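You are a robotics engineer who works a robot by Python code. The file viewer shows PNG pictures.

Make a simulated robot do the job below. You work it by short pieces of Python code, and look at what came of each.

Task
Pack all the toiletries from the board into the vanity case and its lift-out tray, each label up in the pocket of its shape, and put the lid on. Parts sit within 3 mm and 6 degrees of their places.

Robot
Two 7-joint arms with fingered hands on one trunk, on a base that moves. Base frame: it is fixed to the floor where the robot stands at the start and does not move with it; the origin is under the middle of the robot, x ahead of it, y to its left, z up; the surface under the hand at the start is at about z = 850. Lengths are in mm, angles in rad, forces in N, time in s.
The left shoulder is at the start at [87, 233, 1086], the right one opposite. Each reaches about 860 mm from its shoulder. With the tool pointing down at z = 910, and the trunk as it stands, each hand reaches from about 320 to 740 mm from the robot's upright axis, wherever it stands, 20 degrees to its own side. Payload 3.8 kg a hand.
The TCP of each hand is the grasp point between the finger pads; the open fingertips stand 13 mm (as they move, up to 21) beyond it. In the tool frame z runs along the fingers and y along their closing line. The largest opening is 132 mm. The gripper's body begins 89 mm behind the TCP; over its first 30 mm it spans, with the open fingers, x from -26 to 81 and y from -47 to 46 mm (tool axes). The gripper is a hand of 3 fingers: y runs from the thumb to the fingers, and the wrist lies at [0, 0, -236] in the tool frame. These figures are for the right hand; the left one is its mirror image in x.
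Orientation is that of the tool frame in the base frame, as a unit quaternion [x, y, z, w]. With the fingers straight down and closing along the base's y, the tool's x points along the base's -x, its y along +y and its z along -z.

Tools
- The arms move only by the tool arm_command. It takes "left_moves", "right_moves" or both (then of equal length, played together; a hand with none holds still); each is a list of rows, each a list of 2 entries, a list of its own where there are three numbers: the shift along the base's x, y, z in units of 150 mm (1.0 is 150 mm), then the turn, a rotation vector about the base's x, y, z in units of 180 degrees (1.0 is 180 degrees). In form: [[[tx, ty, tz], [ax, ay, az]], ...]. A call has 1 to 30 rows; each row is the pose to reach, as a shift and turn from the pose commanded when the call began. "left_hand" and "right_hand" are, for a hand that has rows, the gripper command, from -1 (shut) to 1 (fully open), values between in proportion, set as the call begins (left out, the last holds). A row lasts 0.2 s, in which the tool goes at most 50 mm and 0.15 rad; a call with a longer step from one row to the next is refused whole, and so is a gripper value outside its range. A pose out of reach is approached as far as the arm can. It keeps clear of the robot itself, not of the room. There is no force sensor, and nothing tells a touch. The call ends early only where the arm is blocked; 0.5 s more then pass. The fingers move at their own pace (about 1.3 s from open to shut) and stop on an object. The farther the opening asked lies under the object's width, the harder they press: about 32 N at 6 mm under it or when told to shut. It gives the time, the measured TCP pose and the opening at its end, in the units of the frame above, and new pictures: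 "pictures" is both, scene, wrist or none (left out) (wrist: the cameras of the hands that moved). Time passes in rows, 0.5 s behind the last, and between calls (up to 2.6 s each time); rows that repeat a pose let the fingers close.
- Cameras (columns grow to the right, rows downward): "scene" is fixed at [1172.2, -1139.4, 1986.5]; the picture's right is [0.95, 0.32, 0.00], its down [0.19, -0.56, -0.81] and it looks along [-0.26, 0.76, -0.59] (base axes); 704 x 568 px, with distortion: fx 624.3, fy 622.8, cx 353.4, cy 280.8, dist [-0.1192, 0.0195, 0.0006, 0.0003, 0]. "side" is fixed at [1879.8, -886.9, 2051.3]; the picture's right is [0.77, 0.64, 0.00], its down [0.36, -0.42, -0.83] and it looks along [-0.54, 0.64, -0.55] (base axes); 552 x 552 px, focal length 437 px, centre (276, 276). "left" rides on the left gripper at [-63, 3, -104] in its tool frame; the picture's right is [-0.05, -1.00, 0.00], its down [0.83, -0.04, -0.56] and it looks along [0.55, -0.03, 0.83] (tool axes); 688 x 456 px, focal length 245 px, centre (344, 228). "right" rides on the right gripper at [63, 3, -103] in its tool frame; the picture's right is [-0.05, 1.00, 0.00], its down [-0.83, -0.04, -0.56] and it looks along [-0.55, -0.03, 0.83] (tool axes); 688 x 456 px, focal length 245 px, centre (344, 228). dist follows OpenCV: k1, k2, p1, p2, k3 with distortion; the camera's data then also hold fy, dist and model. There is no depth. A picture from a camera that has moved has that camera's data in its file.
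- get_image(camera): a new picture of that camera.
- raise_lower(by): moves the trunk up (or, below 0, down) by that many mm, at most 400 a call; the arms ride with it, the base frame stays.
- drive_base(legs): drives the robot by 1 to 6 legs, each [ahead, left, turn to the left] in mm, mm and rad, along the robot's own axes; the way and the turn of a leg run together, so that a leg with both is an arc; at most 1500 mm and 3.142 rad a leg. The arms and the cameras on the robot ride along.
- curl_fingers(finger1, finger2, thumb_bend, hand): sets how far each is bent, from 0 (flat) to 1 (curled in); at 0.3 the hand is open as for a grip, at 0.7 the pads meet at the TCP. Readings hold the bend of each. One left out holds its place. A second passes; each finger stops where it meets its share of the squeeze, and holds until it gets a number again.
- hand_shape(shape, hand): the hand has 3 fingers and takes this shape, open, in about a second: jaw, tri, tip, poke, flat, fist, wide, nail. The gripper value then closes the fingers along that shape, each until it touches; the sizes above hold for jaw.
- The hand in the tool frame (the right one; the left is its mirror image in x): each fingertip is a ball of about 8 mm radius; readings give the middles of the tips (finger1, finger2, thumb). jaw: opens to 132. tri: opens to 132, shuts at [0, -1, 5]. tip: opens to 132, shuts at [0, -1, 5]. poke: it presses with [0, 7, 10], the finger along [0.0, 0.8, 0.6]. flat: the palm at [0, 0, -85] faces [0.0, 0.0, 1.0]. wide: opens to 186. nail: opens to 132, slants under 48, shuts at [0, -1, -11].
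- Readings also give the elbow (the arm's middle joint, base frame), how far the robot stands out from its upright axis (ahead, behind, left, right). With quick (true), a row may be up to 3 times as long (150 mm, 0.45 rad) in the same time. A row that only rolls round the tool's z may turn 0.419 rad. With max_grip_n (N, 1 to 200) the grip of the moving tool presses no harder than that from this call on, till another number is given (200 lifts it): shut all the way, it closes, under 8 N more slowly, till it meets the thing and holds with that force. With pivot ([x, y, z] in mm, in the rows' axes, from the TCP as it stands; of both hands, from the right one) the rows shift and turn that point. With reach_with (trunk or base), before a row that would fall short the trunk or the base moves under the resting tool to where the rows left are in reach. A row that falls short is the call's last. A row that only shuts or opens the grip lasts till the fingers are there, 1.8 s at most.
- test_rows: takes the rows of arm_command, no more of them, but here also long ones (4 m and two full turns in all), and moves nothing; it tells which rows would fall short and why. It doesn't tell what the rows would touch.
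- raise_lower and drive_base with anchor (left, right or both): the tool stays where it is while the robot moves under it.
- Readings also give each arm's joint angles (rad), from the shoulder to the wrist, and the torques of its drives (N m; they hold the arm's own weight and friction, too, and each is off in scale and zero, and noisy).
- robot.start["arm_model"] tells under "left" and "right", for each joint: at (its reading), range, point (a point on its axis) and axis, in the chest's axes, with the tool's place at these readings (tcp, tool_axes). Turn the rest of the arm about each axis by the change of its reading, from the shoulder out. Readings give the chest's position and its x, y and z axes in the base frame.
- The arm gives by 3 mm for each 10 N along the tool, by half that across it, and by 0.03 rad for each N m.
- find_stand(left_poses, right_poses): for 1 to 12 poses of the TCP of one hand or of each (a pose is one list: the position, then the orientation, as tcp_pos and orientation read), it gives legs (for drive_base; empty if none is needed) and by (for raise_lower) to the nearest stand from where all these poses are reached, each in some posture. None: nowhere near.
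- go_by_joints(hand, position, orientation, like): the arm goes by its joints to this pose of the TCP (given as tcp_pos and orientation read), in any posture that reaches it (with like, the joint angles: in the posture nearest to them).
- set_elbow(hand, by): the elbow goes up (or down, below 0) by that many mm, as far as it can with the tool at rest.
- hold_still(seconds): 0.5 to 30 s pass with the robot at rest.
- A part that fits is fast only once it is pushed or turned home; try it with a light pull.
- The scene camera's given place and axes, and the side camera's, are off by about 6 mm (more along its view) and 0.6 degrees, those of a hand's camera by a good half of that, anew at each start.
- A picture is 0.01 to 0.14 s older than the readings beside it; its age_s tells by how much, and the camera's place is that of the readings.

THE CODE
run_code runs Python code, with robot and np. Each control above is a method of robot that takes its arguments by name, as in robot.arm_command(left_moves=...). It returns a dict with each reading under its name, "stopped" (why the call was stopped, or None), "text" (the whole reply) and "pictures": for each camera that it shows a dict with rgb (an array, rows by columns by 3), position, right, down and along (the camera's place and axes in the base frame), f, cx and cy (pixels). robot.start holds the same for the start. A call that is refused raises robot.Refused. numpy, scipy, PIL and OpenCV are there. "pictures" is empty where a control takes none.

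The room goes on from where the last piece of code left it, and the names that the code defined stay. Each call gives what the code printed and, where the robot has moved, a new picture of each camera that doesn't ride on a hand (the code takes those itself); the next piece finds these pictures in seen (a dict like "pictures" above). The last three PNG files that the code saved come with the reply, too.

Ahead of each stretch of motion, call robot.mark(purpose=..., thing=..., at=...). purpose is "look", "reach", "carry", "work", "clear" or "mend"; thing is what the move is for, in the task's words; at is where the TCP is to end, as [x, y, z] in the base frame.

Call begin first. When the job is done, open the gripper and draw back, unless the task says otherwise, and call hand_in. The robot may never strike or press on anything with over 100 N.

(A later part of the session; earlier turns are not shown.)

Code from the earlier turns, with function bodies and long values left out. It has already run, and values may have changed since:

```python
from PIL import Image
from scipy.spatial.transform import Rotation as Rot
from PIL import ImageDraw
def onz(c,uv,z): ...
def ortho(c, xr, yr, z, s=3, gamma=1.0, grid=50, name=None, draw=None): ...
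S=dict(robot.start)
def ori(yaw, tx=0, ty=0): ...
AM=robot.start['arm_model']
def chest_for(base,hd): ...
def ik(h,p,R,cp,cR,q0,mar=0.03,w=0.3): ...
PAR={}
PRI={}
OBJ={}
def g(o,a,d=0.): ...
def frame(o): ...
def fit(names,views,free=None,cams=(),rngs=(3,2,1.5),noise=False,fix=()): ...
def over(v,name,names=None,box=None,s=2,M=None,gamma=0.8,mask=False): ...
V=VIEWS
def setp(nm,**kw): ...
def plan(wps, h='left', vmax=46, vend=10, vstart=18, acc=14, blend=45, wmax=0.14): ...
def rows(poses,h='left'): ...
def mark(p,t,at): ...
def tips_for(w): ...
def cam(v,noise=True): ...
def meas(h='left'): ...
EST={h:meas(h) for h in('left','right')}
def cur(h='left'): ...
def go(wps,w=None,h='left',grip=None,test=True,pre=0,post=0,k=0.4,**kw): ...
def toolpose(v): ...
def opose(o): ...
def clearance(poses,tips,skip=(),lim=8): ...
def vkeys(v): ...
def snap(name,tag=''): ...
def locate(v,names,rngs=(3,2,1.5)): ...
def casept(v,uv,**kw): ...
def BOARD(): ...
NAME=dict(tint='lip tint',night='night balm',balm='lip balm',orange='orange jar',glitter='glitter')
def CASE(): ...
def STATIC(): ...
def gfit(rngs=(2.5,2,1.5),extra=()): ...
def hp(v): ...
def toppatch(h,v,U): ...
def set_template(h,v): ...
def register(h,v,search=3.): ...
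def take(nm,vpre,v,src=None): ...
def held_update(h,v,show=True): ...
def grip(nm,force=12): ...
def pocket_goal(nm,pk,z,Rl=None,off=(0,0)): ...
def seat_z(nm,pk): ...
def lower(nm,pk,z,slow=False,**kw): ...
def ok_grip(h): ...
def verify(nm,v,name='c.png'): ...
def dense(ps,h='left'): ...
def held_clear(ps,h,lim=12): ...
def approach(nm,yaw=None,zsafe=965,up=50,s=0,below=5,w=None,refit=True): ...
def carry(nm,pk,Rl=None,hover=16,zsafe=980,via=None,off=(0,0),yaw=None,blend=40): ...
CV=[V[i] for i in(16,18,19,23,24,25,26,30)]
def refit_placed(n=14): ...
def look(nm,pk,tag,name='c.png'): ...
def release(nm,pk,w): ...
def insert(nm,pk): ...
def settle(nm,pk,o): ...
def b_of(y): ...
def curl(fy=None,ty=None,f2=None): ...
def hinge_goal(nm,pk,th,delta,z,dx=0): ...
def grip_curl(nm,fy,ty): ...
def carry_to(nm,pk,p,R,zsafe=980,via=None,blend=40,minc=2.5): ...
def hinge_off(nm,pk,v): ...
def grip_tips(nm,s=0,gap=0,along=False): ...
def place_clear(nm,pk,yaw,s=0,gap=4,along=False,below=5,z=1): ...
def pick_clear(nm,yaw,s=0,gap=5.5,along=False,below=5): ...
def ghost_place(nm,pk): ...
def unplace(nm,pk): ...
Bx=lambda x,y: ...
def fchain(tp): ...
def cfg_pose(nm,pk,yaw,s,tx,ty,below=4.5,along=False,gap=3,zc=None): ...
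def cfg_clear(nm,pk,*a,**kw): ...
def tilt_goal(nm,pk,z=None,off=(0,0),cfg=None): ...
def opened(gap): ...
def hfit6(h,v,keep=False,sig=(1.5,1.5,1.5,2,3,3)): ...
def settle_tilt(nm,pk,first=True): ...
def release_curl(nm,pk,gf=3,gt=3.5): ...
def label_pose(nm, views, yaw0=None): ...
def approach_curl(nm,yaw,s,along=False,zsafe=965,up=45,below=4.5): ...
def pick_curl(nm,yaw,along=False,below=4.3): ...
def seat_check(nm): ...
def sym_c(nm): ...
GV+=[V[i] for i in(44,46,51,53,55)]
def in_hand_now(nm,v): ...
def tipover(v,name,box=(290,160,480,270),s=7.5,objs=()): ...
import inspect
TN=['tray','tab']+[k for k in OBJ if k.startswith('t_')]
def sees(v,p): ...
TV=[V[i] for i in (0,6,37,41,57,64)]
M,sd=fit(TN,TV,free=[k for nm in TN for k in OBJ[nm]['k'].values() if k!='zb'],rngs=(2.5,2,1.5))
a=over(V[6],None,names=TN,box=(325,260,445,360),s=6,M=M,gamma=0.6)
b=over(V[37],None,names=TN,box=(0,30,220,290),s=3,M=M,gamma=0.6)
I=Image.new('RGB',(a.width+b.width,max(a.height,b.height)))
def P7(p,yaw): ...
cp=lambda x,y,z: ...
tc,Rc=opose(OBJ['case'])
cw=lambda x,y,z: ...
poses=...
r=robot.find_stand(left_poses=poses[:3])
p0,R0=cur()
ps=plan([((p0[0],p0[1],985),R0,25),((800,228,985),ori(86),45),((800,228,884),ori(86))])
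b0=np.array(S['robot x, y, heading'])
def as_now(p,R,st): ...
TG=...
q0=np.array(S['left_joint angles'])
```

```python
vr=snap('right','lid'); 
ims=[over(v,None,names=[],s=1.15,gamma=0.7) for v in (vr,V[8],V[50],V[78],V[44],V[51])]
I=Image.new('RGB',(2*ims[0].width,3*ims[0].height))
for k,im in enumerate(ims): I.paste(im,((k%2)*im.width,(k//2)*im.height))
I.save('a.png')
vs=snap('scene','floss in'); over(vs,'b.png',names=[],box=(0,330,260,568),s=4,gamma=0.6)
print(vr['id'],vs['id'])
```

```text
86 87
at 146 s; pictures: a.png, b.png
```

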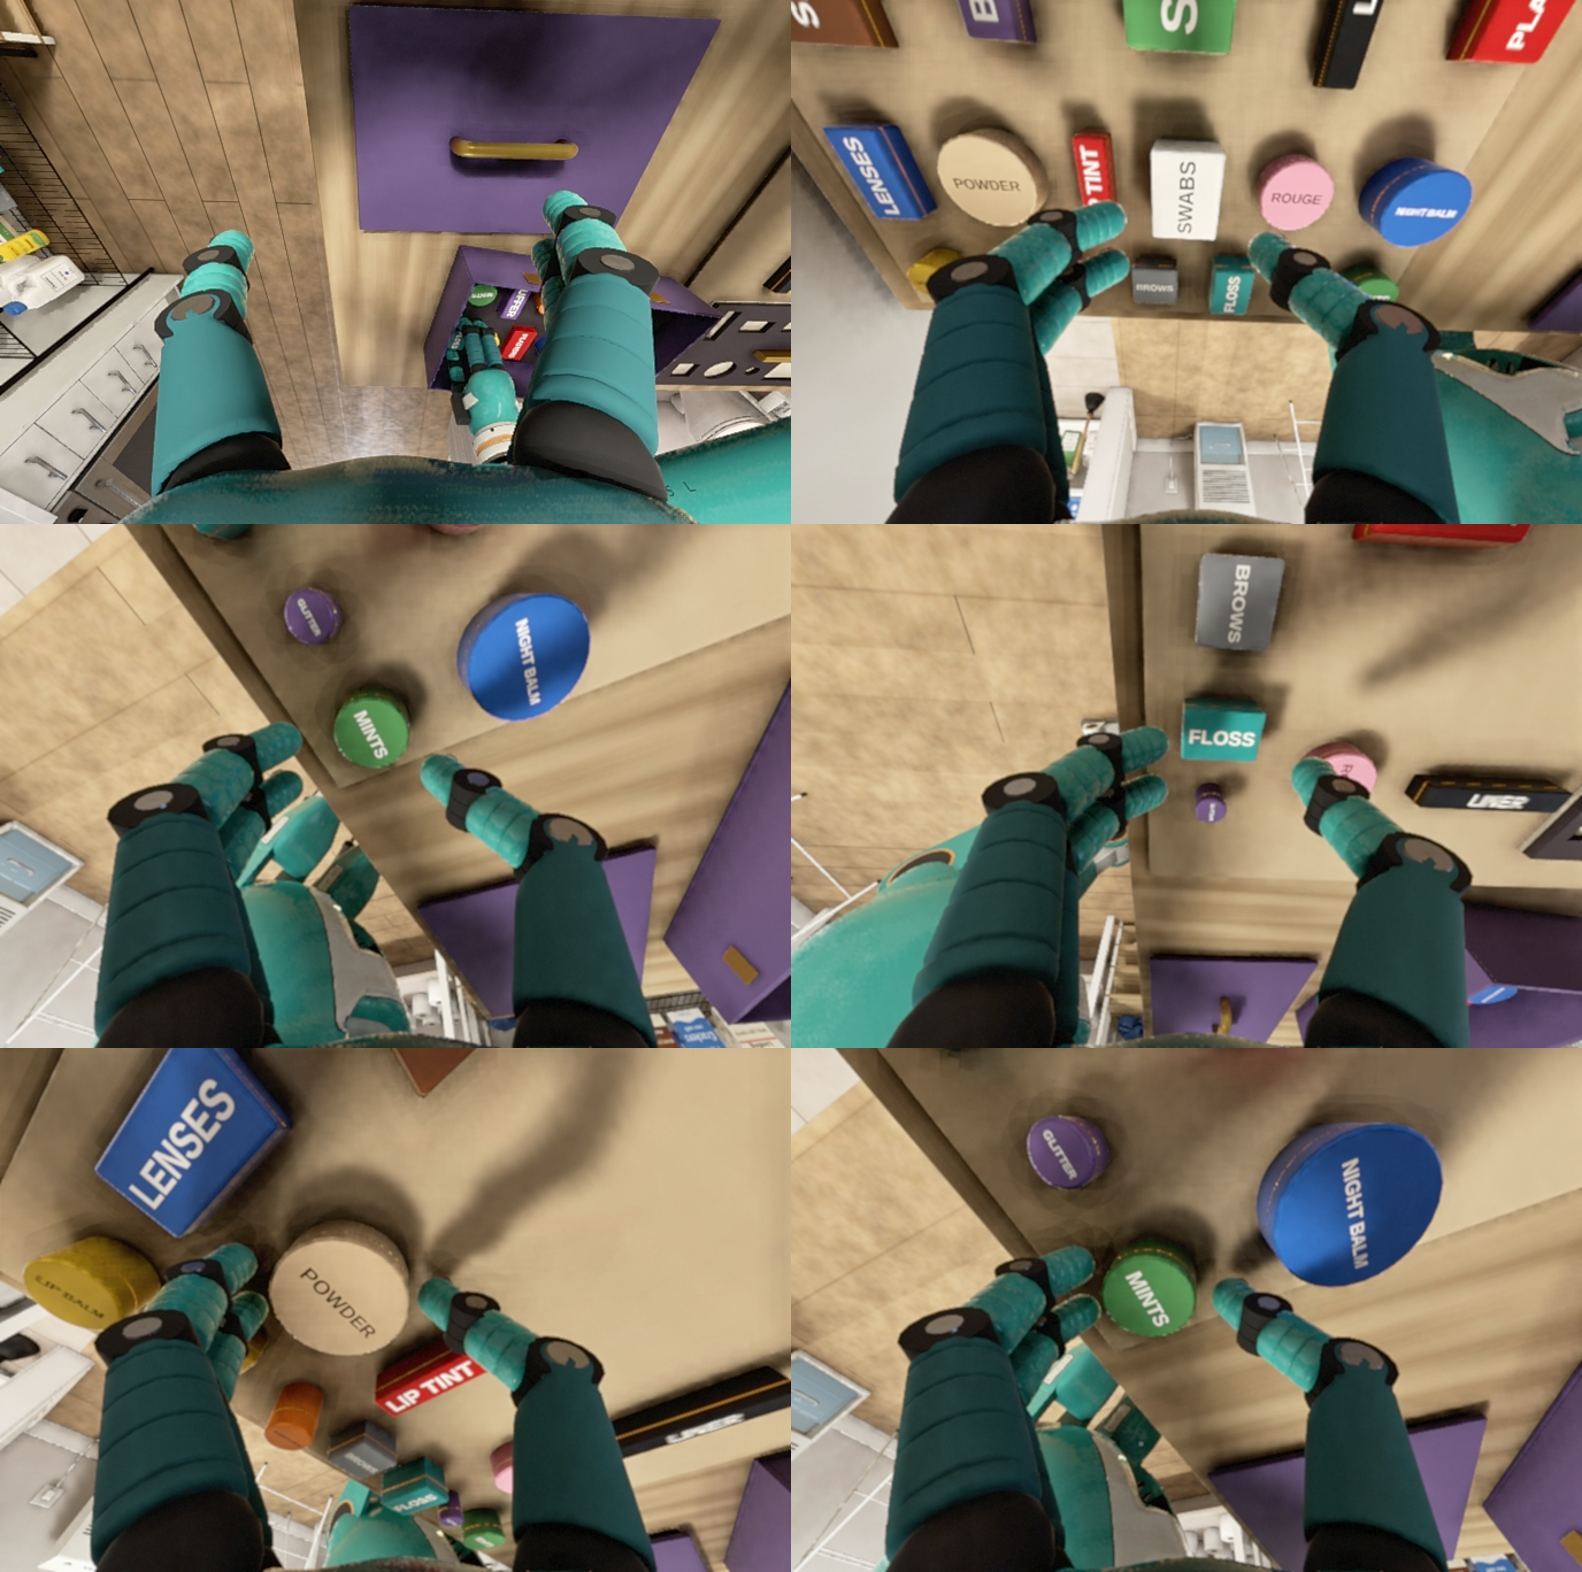

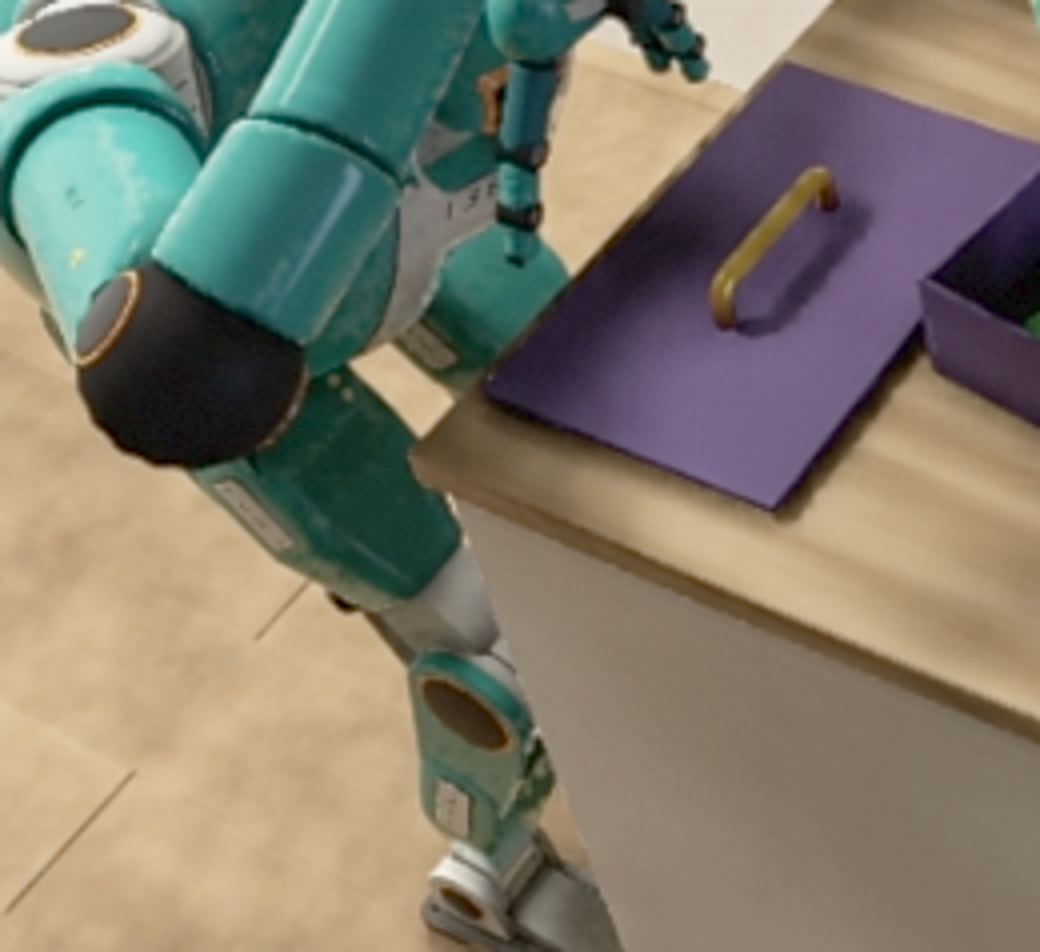

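```python
bx={2:(340,170,500,330),57:(0,0,160,160),64:(90,140,250,300),78:(200,140,360,300),50:(190,200,350,360),71:(130,140,290,300)}
I=Image.new('RGB',(3*560,2*560))
for k,(i,b) in enumerate(bx.items()):
    im=over(V[i],None,names=[],box=b,s=3.5,gamma=0.7); d=ImageDraw.Draw(im)
    for u in range(int(np.ceil(b[0]/20)*20),b[2],20): d.text(((u-b[0])*3.5,0),str(u),fill=(255,0,0)); d.line([((u-b[0])*3.5,10),((u-b[0])*3.5,18)],fill=(255,0,0))
    for u in range(int(np.ceil(b[1]/20)*20),b[3],20): d.text((0,(u-b[1])*3.5),str(u),fill=(255,0,0)); d.line([(20,(u-b[1])*3.5),(28,(u-b[1])*3.5)],fill=(255,0,0))
    I.paste(im,((k%3)*560,(k//3)*560)); print(i,cam(V[i])['position'].round(0))
I.save('a.png')
```

```text
2 [ 546.  281. 1202.]
57 [ 464.  135. 1049.]
64 [ 417.  384. 1041.]
78 [ 411.  265. 1025.]
50 [ 463.  135. 1019.]
71 [ 414.  488. 1033.]
at 146 s; pictures: a.png
```

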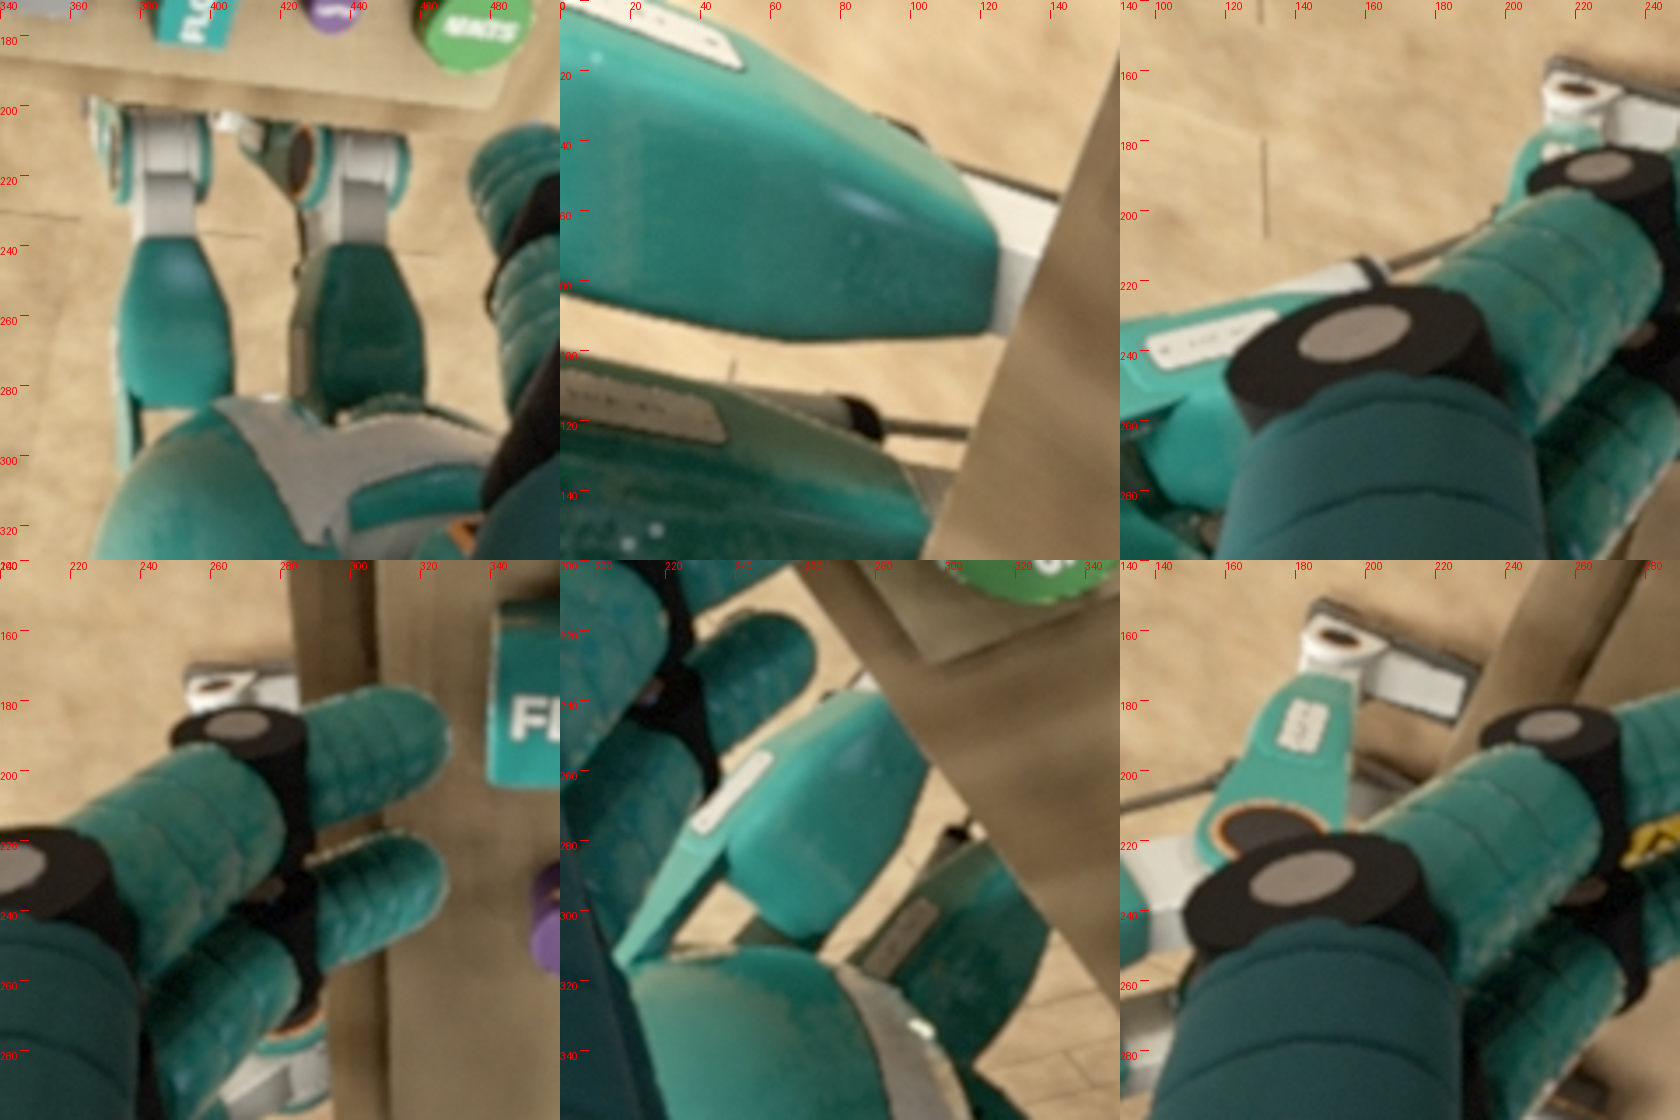

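```python
c=cam(V[71])
print('heel',onz(c,np.array([188.,151.]),5).round(0),'toe',onz(c,np.array([233.,171.]),5).round(0),onz(c,np.array([226.,187.]),5).round(0))
cs=cam(V[87])
print('right knee disc (scene) at z', [ (z,onz(cs,np.array([116.,508.]),z).round(0)) for z in (350,400,450)])
print('left knee disc at z',[(z,onz(c,np.array([172.,217.]),z).round(0)) for z in (350,400,450)])
print('start knees',[(z,onz(cam(V[2]),np.array([387.,215.]),z).round(0),onz(cam(V[2]),np.array([443.,219.]),z).round(0)) for z in (350,400,450)])
print('table corner',onz(cs,np.array([103.,443.]),850).round(0))
print({k:v for k,v in robot.start.items() if k in('stands out','robot x, y, heading','chest position')})
```

```text
heel [  17. -114.    5.] toe [ 204. -103.    5.] [ 200. -194.    5.]
right knee disc (scene) at z [(350, array([ 140., -365.,  350.])), (400, array([ 172., -389.,  400.])), (450, array([ 203., -413.,  450.]))]
left knee disc at z [(350, array([ 151., -163.,  350.])), (400, array([ 171., -115.,  400.])), (450, array([190., -68., 450.]))]
start knees [(350, array([ 44.,  76., 350.]), array([  36., -156.,  350.])), (400, array([ 73.,  88., 400.]), array([  66., -131.,  400.])), (450, array([103., 100., 450.]), array([  96., -105.,  450.]))]
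table corner [ 320. -466.  850.]
{'robot x, y, heading': [-0.6, -3.7, 0.002], 'stands out': [570.0, 280.0, 528.0, 485.0], 'chest position': [41.0, -0.7, 1073.8]}
at 146 s; pictures: none, as the robot has not moved
```

```python
for k in TN:
    if k.startswith('t_'): OBJ[k]['t1']=85   # not part of the case views until the tray is in
p0,R0=cur(); wps=[((p0[0],p0[1],945),R0,20),((p0[0]-8,p0[1]+30,1000),R0)]
print(clearance(dense(plan(wps)),S['left_fingertips'],lim=6))
mark('clear',NAME['floss'] if 'floss' in NAME else 'floss',wps[-1][0]); go(wps,vstart=10,vend=18)
v=snap('left','out floss'); CV.append(v); M=locate(v,CASE())
for nm in ('floss','mints','balm','buffer','plasters'): verify(nm,v,None)
over(v,'a.png',names=CASE(),s=2.2,gamma=0.6)
```

```text
{'w0': 5.4, 'wl1': 5.3, 'p_floss': 2.2}
t=147.6 rows=6 tcp=[ 711.6 -264.7 1001.8] err=[2.  1.9 1.8] rot=[0.02 0.29 0.04] w=52.9 tips=[[-12.3, 14.7, 5.1], [11.6, 17.1, 5.6], [0.3, -51.1, 4.3]] stop=None
view 88 n 379 mad 0.38 corr [-0.04 -0.5   0.23 -0.07  0.04 -0.15] vs reading [ 0.1 -1.4 -1.9]
seated? floss top off [0.  1.1 1.5] yaw/tilt [-0.8 -1.7  0.6] edges 56
seated? mints top off [-0.6 -0.7 -1.2] yaw/tilt [ 0.  -0.  -1.5] edges 57
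seated? balm top off [ 0.2 -0.1  0.3] yaw/tilt [ 0.  1. -1.] edges 74
seated? buffer top off [-1.1  0.2 -1.6] yaw/tilt [ 0.2 -0.3 -1.9] edges 61
seated? plasters top off [-1.1 -0.1  1.7] yaw/tilt [ 0.   0.3 -1.4] edges 69
at 148 s; pictures: scene, side, a.png
```

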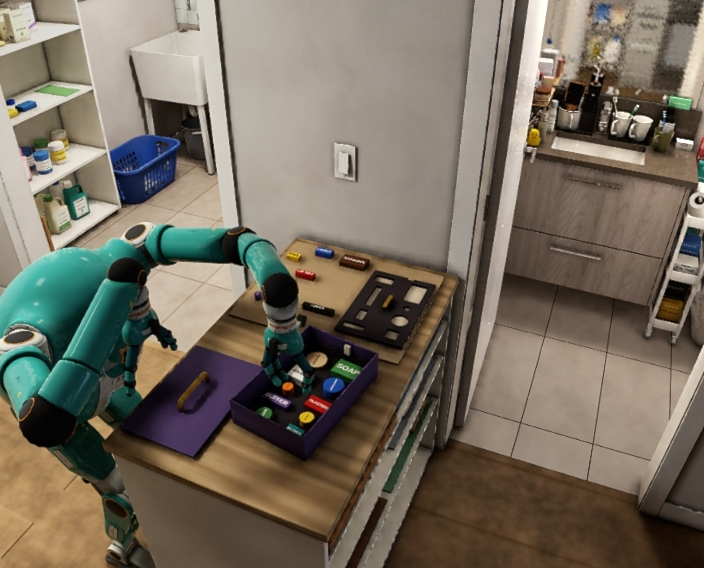

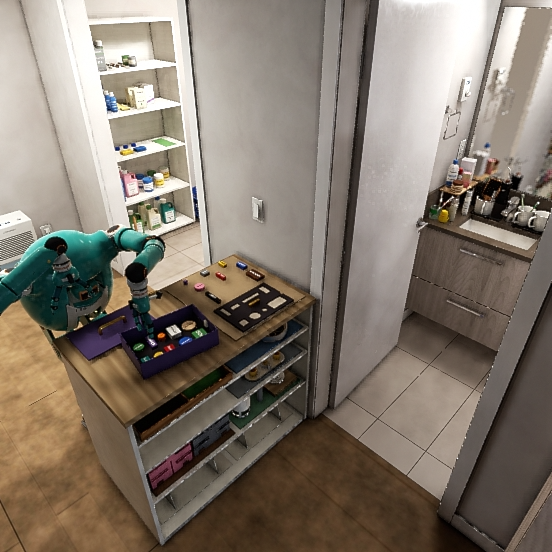

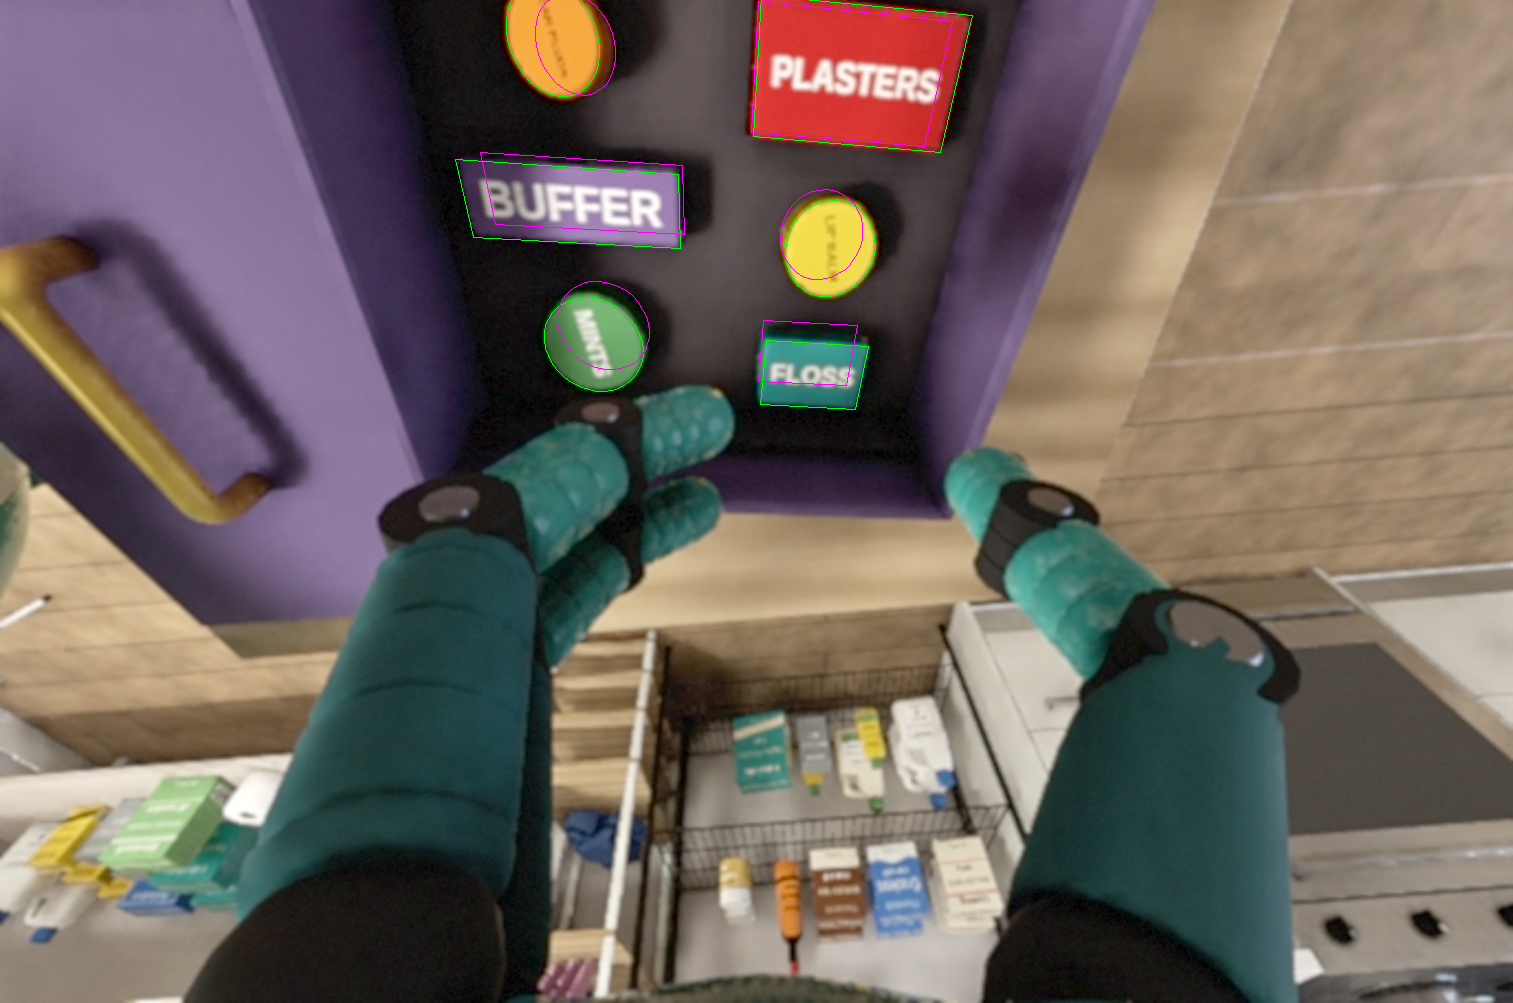

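```python
ST=(96,-195,-0.19)
p,R=as_now((797,228,950),ori(86.1),ST); print(p)
p0,R0=cur(); wps=[((p[0],p[1]-150,990),R,120),(p,R)]
print(clearance(dense(plan(wps)),tips_for(38),lim=30))
mark('reach','lift-out tray',(797,228,950)); go(wps,w=38,vstart=20,vend=14)
v=snap('left','pre-drive'); GV.append(v)
for k in TN:
    if k.startswith('t_'): OBJ[k]['t1']=1e9
BT=lambda: BOARD()+TN
M=locate(v,BT()); over(v,'a.png',names=BT(),s=2.2,gamma=0.6,M=M)
```

```text
[707.32532709 306.74183698 950.        ]
{}
t=151.1 rows=16 tcp=[706.8 307.3 949.5] err=[-0.5  0.6 -0.5] rot=[-0.   -0.    0.22] w=37.5 tips=[[-12.8, 26.3, 5.2], [12.1, 26.9, 6.5], [0.1, -28.1, 4.5]] stop=None
view 89 n 1250 mad 0.29 corr [-0.63 -0.61 -1.19 -0.12  0.04 -0.07] vs reading [-0.8 -1.5 -0.3]
at 151 s; pictures: scene, side, a.png
```

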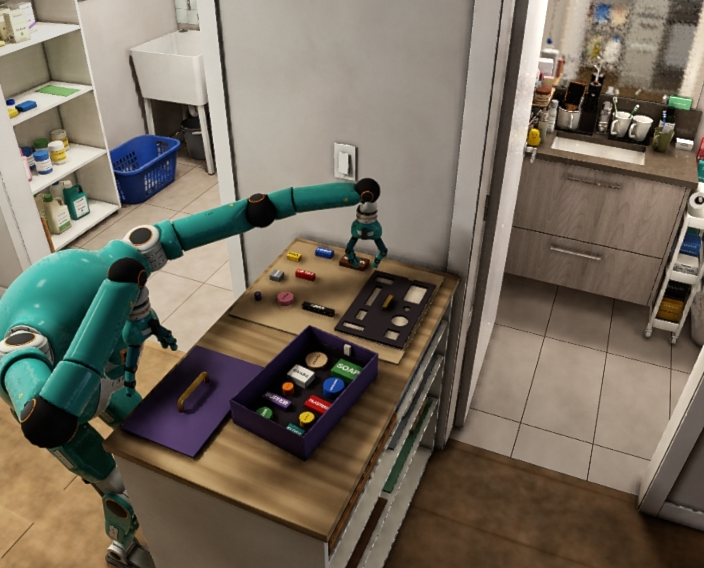

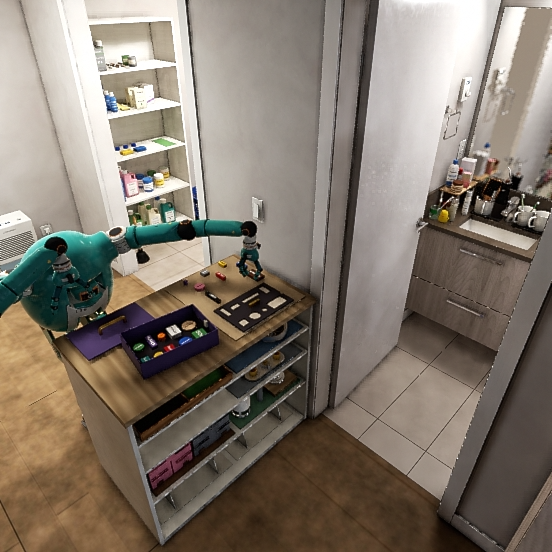

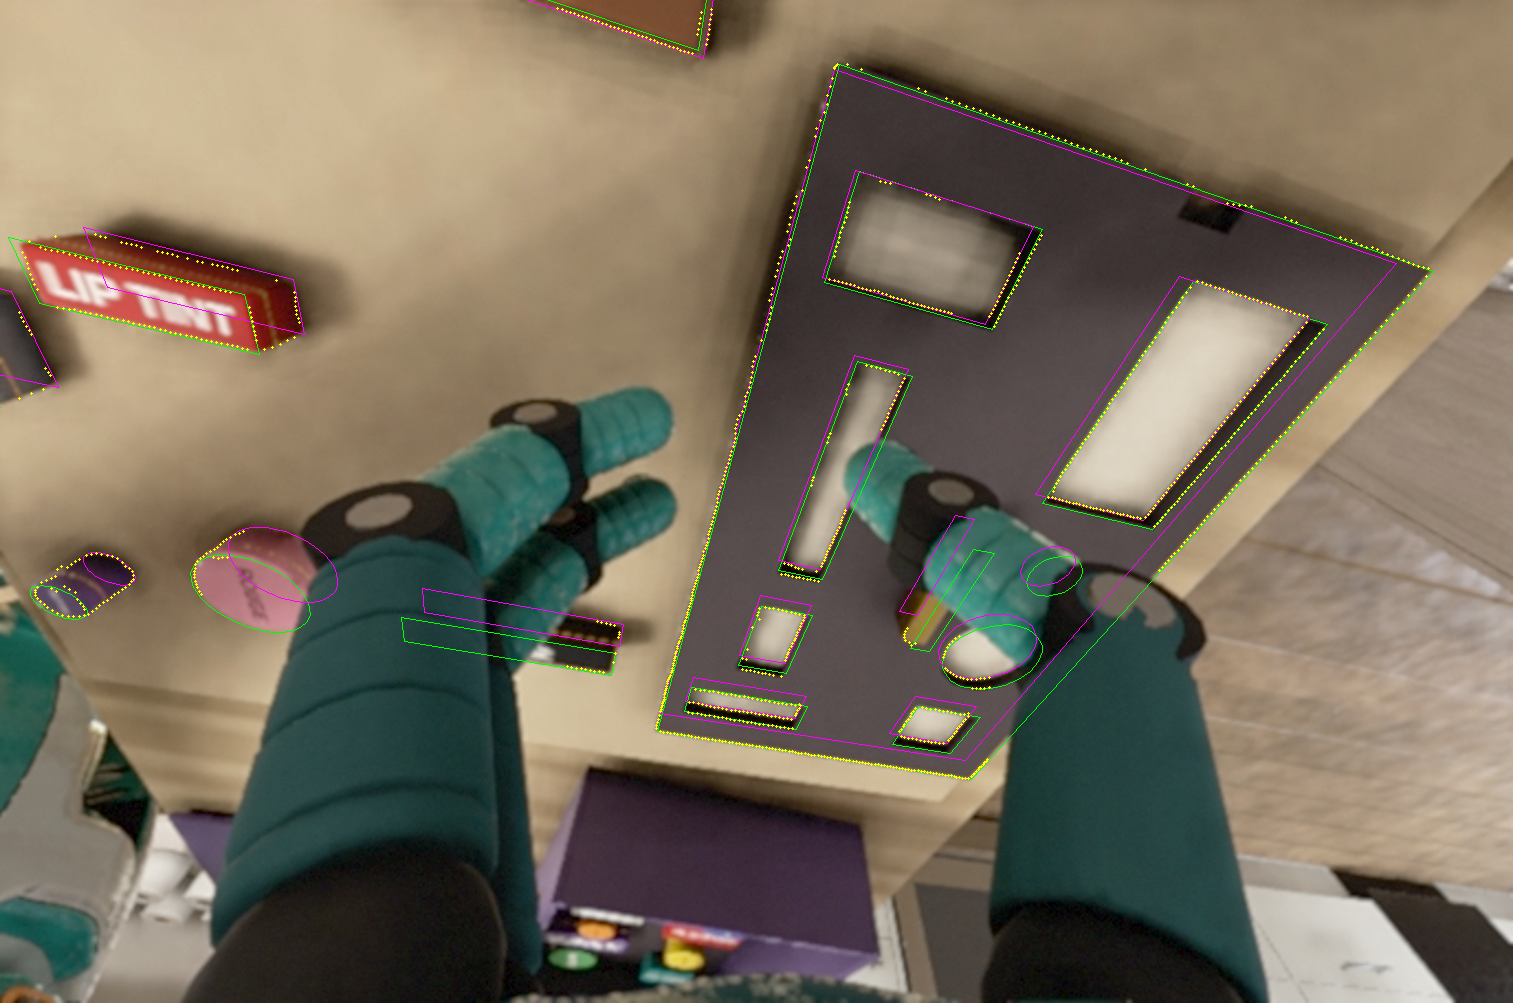

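```python
mark('reach','lift-out tray',(797,228,950))
r=robot.drive_base(legs=[[-15,53,-0.203]]); S.update(r); print(r['stopped'],S['robot x, y, heading'],S['left_tcp_pos'],S['right_tcp_pos'])
for h_ in('left','right'): EST[h_]=meas(h_)
v=snap('left','hover tray'); GV.append(v)
for k in vkeys(v)[6:]: PRI[k]=(0.,PRI[k][1]*6)
M=locate(v,BT(),rngs=(8,5,3,2,1.5)); over(v,'a.png',names=BT(),s=2.2,gamma=0.6,M=M)
```

```text
None [96.0, -196.6, -0.192] [798.6, 229.7, 950.5] [407.4, -397.6, 1068.6]
view 90 n 847 mad 0.31 corr [-1.54  1.21 -0.29 -0.29 -0.13  0.12] vs reading [-1.7 -0.3 -0.6]
at 153 s; pictures: scene, side, a.png
```

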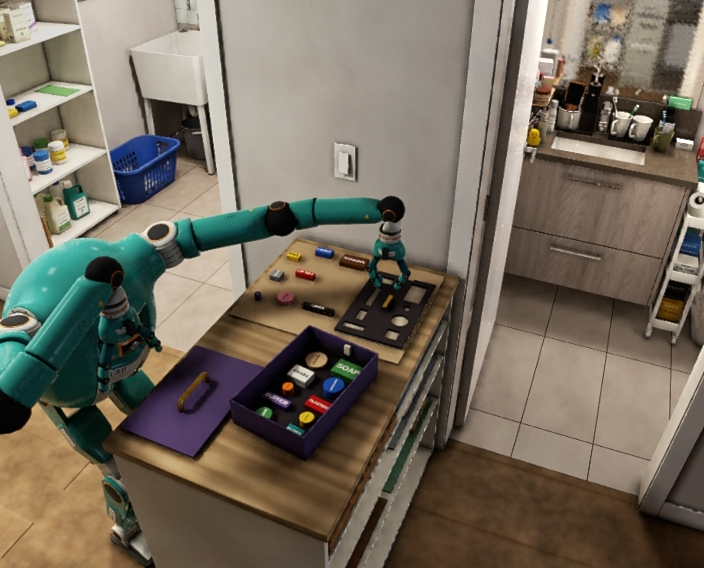

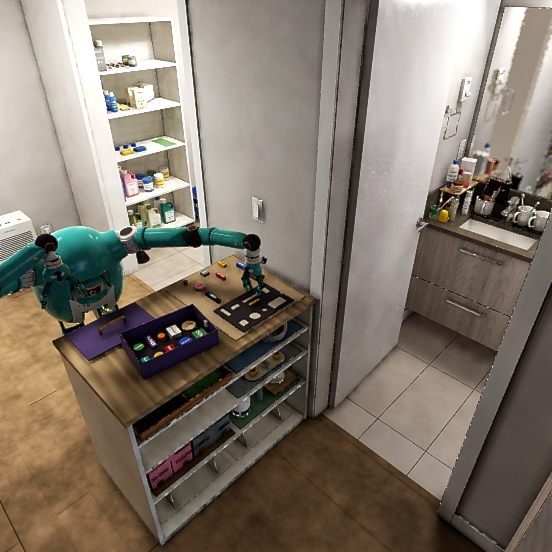

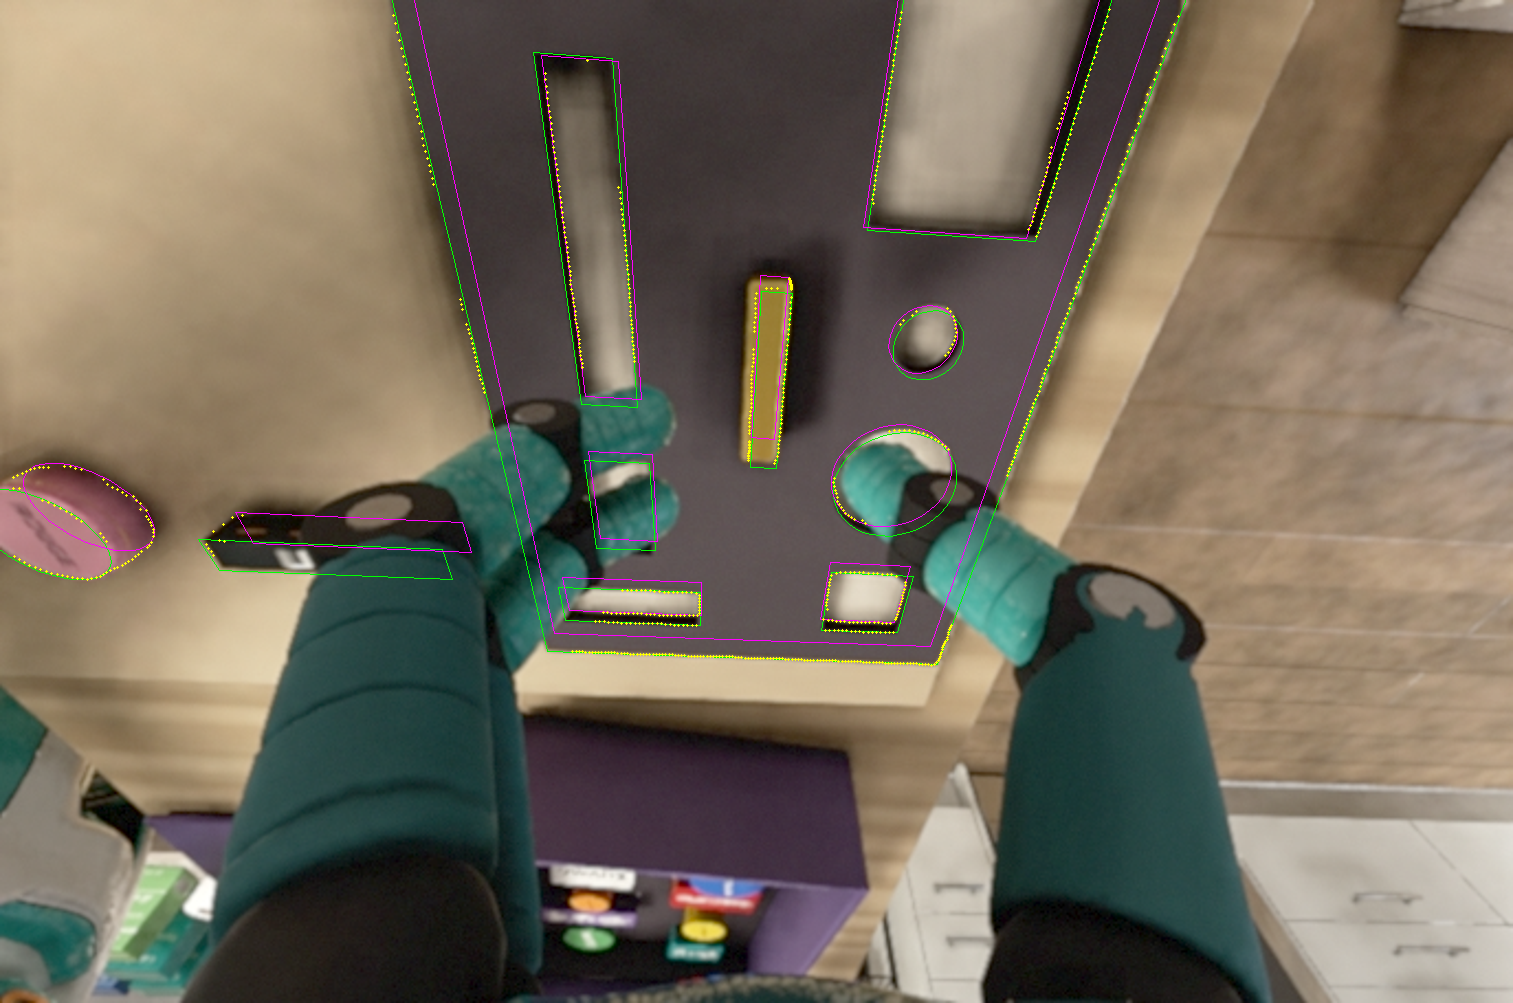

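```python
for k in vkeys(V[90])[6:]: PRI[k]=(0.,PRI[k][1]/3)
setp('tab',x=0,y=0,L=12,W=59,H=20)
TV=[V[i] for i in (0,6,37,41,57,64,89,90)]
M,sd=fit(TN+BOARD(),TV,free=[k for nm in TN for k in OBJ[nm]['k'].values() if k!='zb']+vkeys(V[89])[6:]+vkeys(V[90])[6:],rngs=(2,1.5,1.5))
for nm in TN: print(nm,{a:round(float(g(OBJ[nm],a)),1) for a in OBJ[nm]['k']},sum(len(m['U']) for m in M if m['o'] is OBJ[nm]))
def ortho_in(v,o,xr,yr,z,s=6,gamma=0.5,grid=10):
    c=dict(cam(v)); R,t=frame(o); c['position']=R.T@(c['position']-t)
    for a in('right','down','along'): c[a]=R.T@c[a]
    c['_R']=np.array([c['right'],c['down'],c['along']])
    return ortho(c,xr,yr,z,s=s,gamma=gamma,grid=grid)
Ht=g(OBJ['tray'],'H')
ims=[ortho_in(V[i],OBJ['tray'],(-10,60),(120,175),Ht,s=8) for i in (89,6,87)]
I=Image.new('RGB',(3*ims[0].width,ims[0].height))
for k,im in enumerate(ims): I.paste(im,(k*im.width,0))
I.save('a.png'); EST['left']=toolpose(V[90])
print({a:round(float(g(OBJ['wkey'],a)),1) for a in OBJ['wkey']['k']})
for nm in BOARD(): print(nm,{a:round(float(g(OBJ[nm],a)),1) for a in OBJ[nm]['k']})
```

```text
tray {'x': 800.0, 'y': 228.7, 'z': 856.6, 'yaw': -3.9, 'L': 197.4, 'W': 307.8, 'H': 11.7} 1663
tab {'x': -0.0, 'y': -0.5, 'z': 11.7, 'L': 12.3, 'W': 57.9, 'H': 18.0} 368
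t_lenses {'x': -55.2, 'y': 116.5, 'z': 4.8, 'L': 59.4, 'H': 6.6, 'W': 30.8} 297
t_liner {'x': -54.9, 'y': 29.1, 'z': 4.8, 'L': 20.2, 'H': 6.6, 'W': 100.2} 515
t_pins {'x': -54.6, 'y': -66.0, 'z': 4.8, 'L': 24.9, 'H': 6.6, 'W': 46.5} 173
t_tint {'x': -54.7, 'y': -121.4, 'z': 4.8, 'L': 64.3, 'H': 6.6, 'W': 21.9} 246
t_shadows {'x': 54.9, 'y': 87.7, 'z': 4.8, 'L': 52.3, 'H': 6.6, 'W': 88.6} 487
t_glitter {'x': 55.1, 'y': 9.8, 'z': 4.8, 'L': 23.0, 'H': 6.6, 'W': 23.0} 73
t_rouge {'x': 55.4, 'y': -48.3, 'z': 4.8, 'L': 49.0, 'H': 6.6, 'W': 49.0} 335
t_brows {'x': 54.9, 'y': -113.5, 'z': 4.8, 'L': 37.3, 'H': 6.6, 'W': 37.5} 429
{'x': 19.8, 'y': 151.0, 'z': 42.0, 'L': 16.4, 'W': 7.0, 'H': 29.5}
lenses {'x': 526.5, 'y': 429.0, 'z': 856.6, 'yaw': -3.9, 'L': 56.9, 'W': 28.1, 'H': 20.2}
tint {'x': 516.7, 'y': 292.5, 'z': 856.6, 'yaw': -3.9, 'L': 61.6, 'W': 19.0, 'H': 21.0}
rouge {'x': 507.4, 'y': 162.5, 'z': 856.6, 'L': 46.3, 'H': 19.5, 'W': 46.3}
pins {'x': 441.3, 'y': 376.6, 'z': 856.6, 'yaw': -3.9, 'L': 42.6, 'W': 20.6, 'H': 17.8}
brows {'x': 434.2, 'y': 261.1, 'z': 856.6, 'yaw': -3.9, 'L': 34.5, 'W': 35.8, 'H': 18.6}
glitter {'x': 426.1, 'y': 145.1, 'z': 856.6, 'L': 20.2, 'H': 22.2, 'W': 20.2}
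liner {'x': 616.9, 'y': 148.1, 'z': 856.6, 'yaw': -3.9, 'L': 97.4, 'W': 17.1, 'H': 18.7}
shadows {'x': 635.5, 'y': 410.6, 'z': 856.6, 'yaw': -3.9, 'L': 84.6, 'W': 49.0, 'H': 17.6}
at 153 s; pictures: a.png
```

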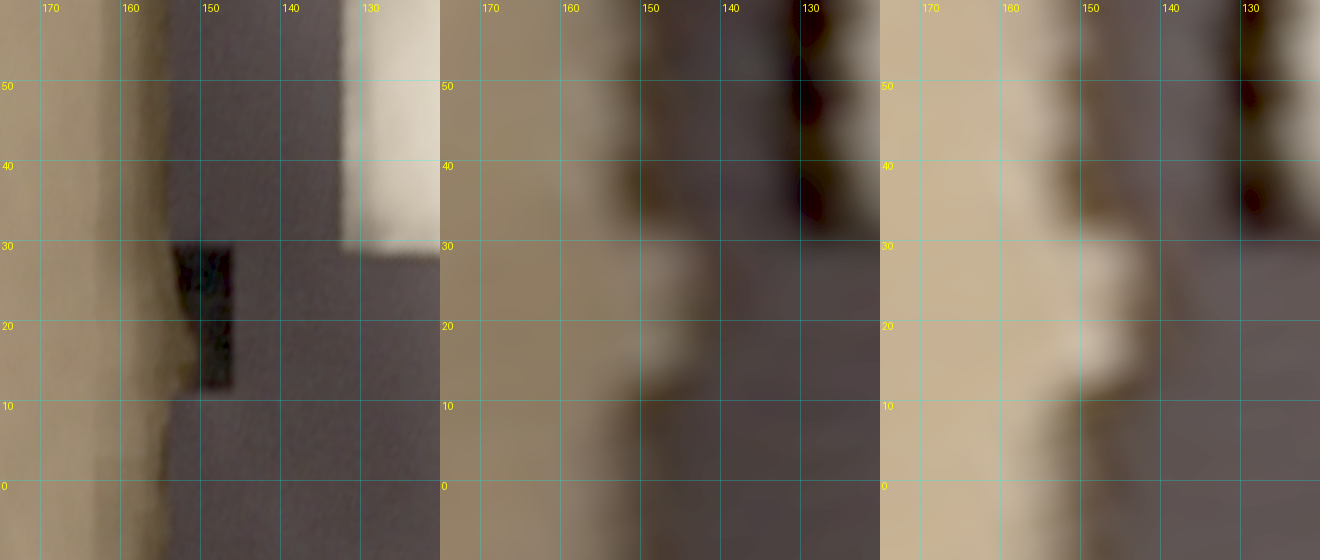

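```python
print(STATIC())
tt,Rt_=opose(OBJ['tray']); p=tt+Rt_.apply([0,0,g(OBJ['tray'],'H')+11+4.6]); R=ori(g(OBJ['tray'],'yaw')+90)
p=p+R.apply([0,0.7,0])
print(p,clearance(plan([(p,R)])[1:],S['left_fingertips'],lim=10))
mark('reach','lift-out tray',p); go([(p,R)],vmax=24,vend=7,vstart=12)
v=snap('left','pre tray'); GV.append(v); M=locate(v,BT()); over(v,'a.png',names=BT(),s=2.2,gamma=0.6,M=M)
pt,Rt=toolpose(v); print('tips in tray frame',Rt_.inv().apply(Rt.apply(S['left_fingertips'])+pt-tt).round(1))
```

```text
['lenses', 'powder', 'tint', 'rouge', 'night', 'balm', 'pins', 'orange', 'brows', 'floss', 'glitter', 'mints', 'liner', 'soap', 'buffer', 'shadows', 'case', 'c_powder', 'c_swabs', 'c_orange', 'c_buffer', 'c_mints', 'c_soap', 'c_night', 'c_plasters', 'c_balm', 'c_floss', 'swabs@11', 'plasters@22', 't_lenses', 't_liner', 't_pins', 't_tint', 't_shadows', 't_glitter', 't_rouge', 't_brows', 'tab']
[799.34153676 228.70219319 883.88172835] {'tray': 1.1}
t=154.1 rows=5 tcp=[799.6 228.  884.9] err=[ 0.3 -0.7  1. ] rot=[0.08 0.08 0.13] w=37.5 tips=[[-12.8, 26.3, 5.2], [12.1, 26.9, 6.5], [0.1, -28.1, 4.5]] stop=None
view 91 n 1183 mad 0.15 corr [-0.59 -0.23 -0.68 -0.19  0.07  0.1 ] vs reading [ 0.2 -0.8 -0.3]
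tips in tray frame [[-26.5  11.2  22.8]
 [-27.  -13.7  21.5]
 [ 28.   -1.5  23.5]]
at 154 s; pictures: scene, side, a.png
```

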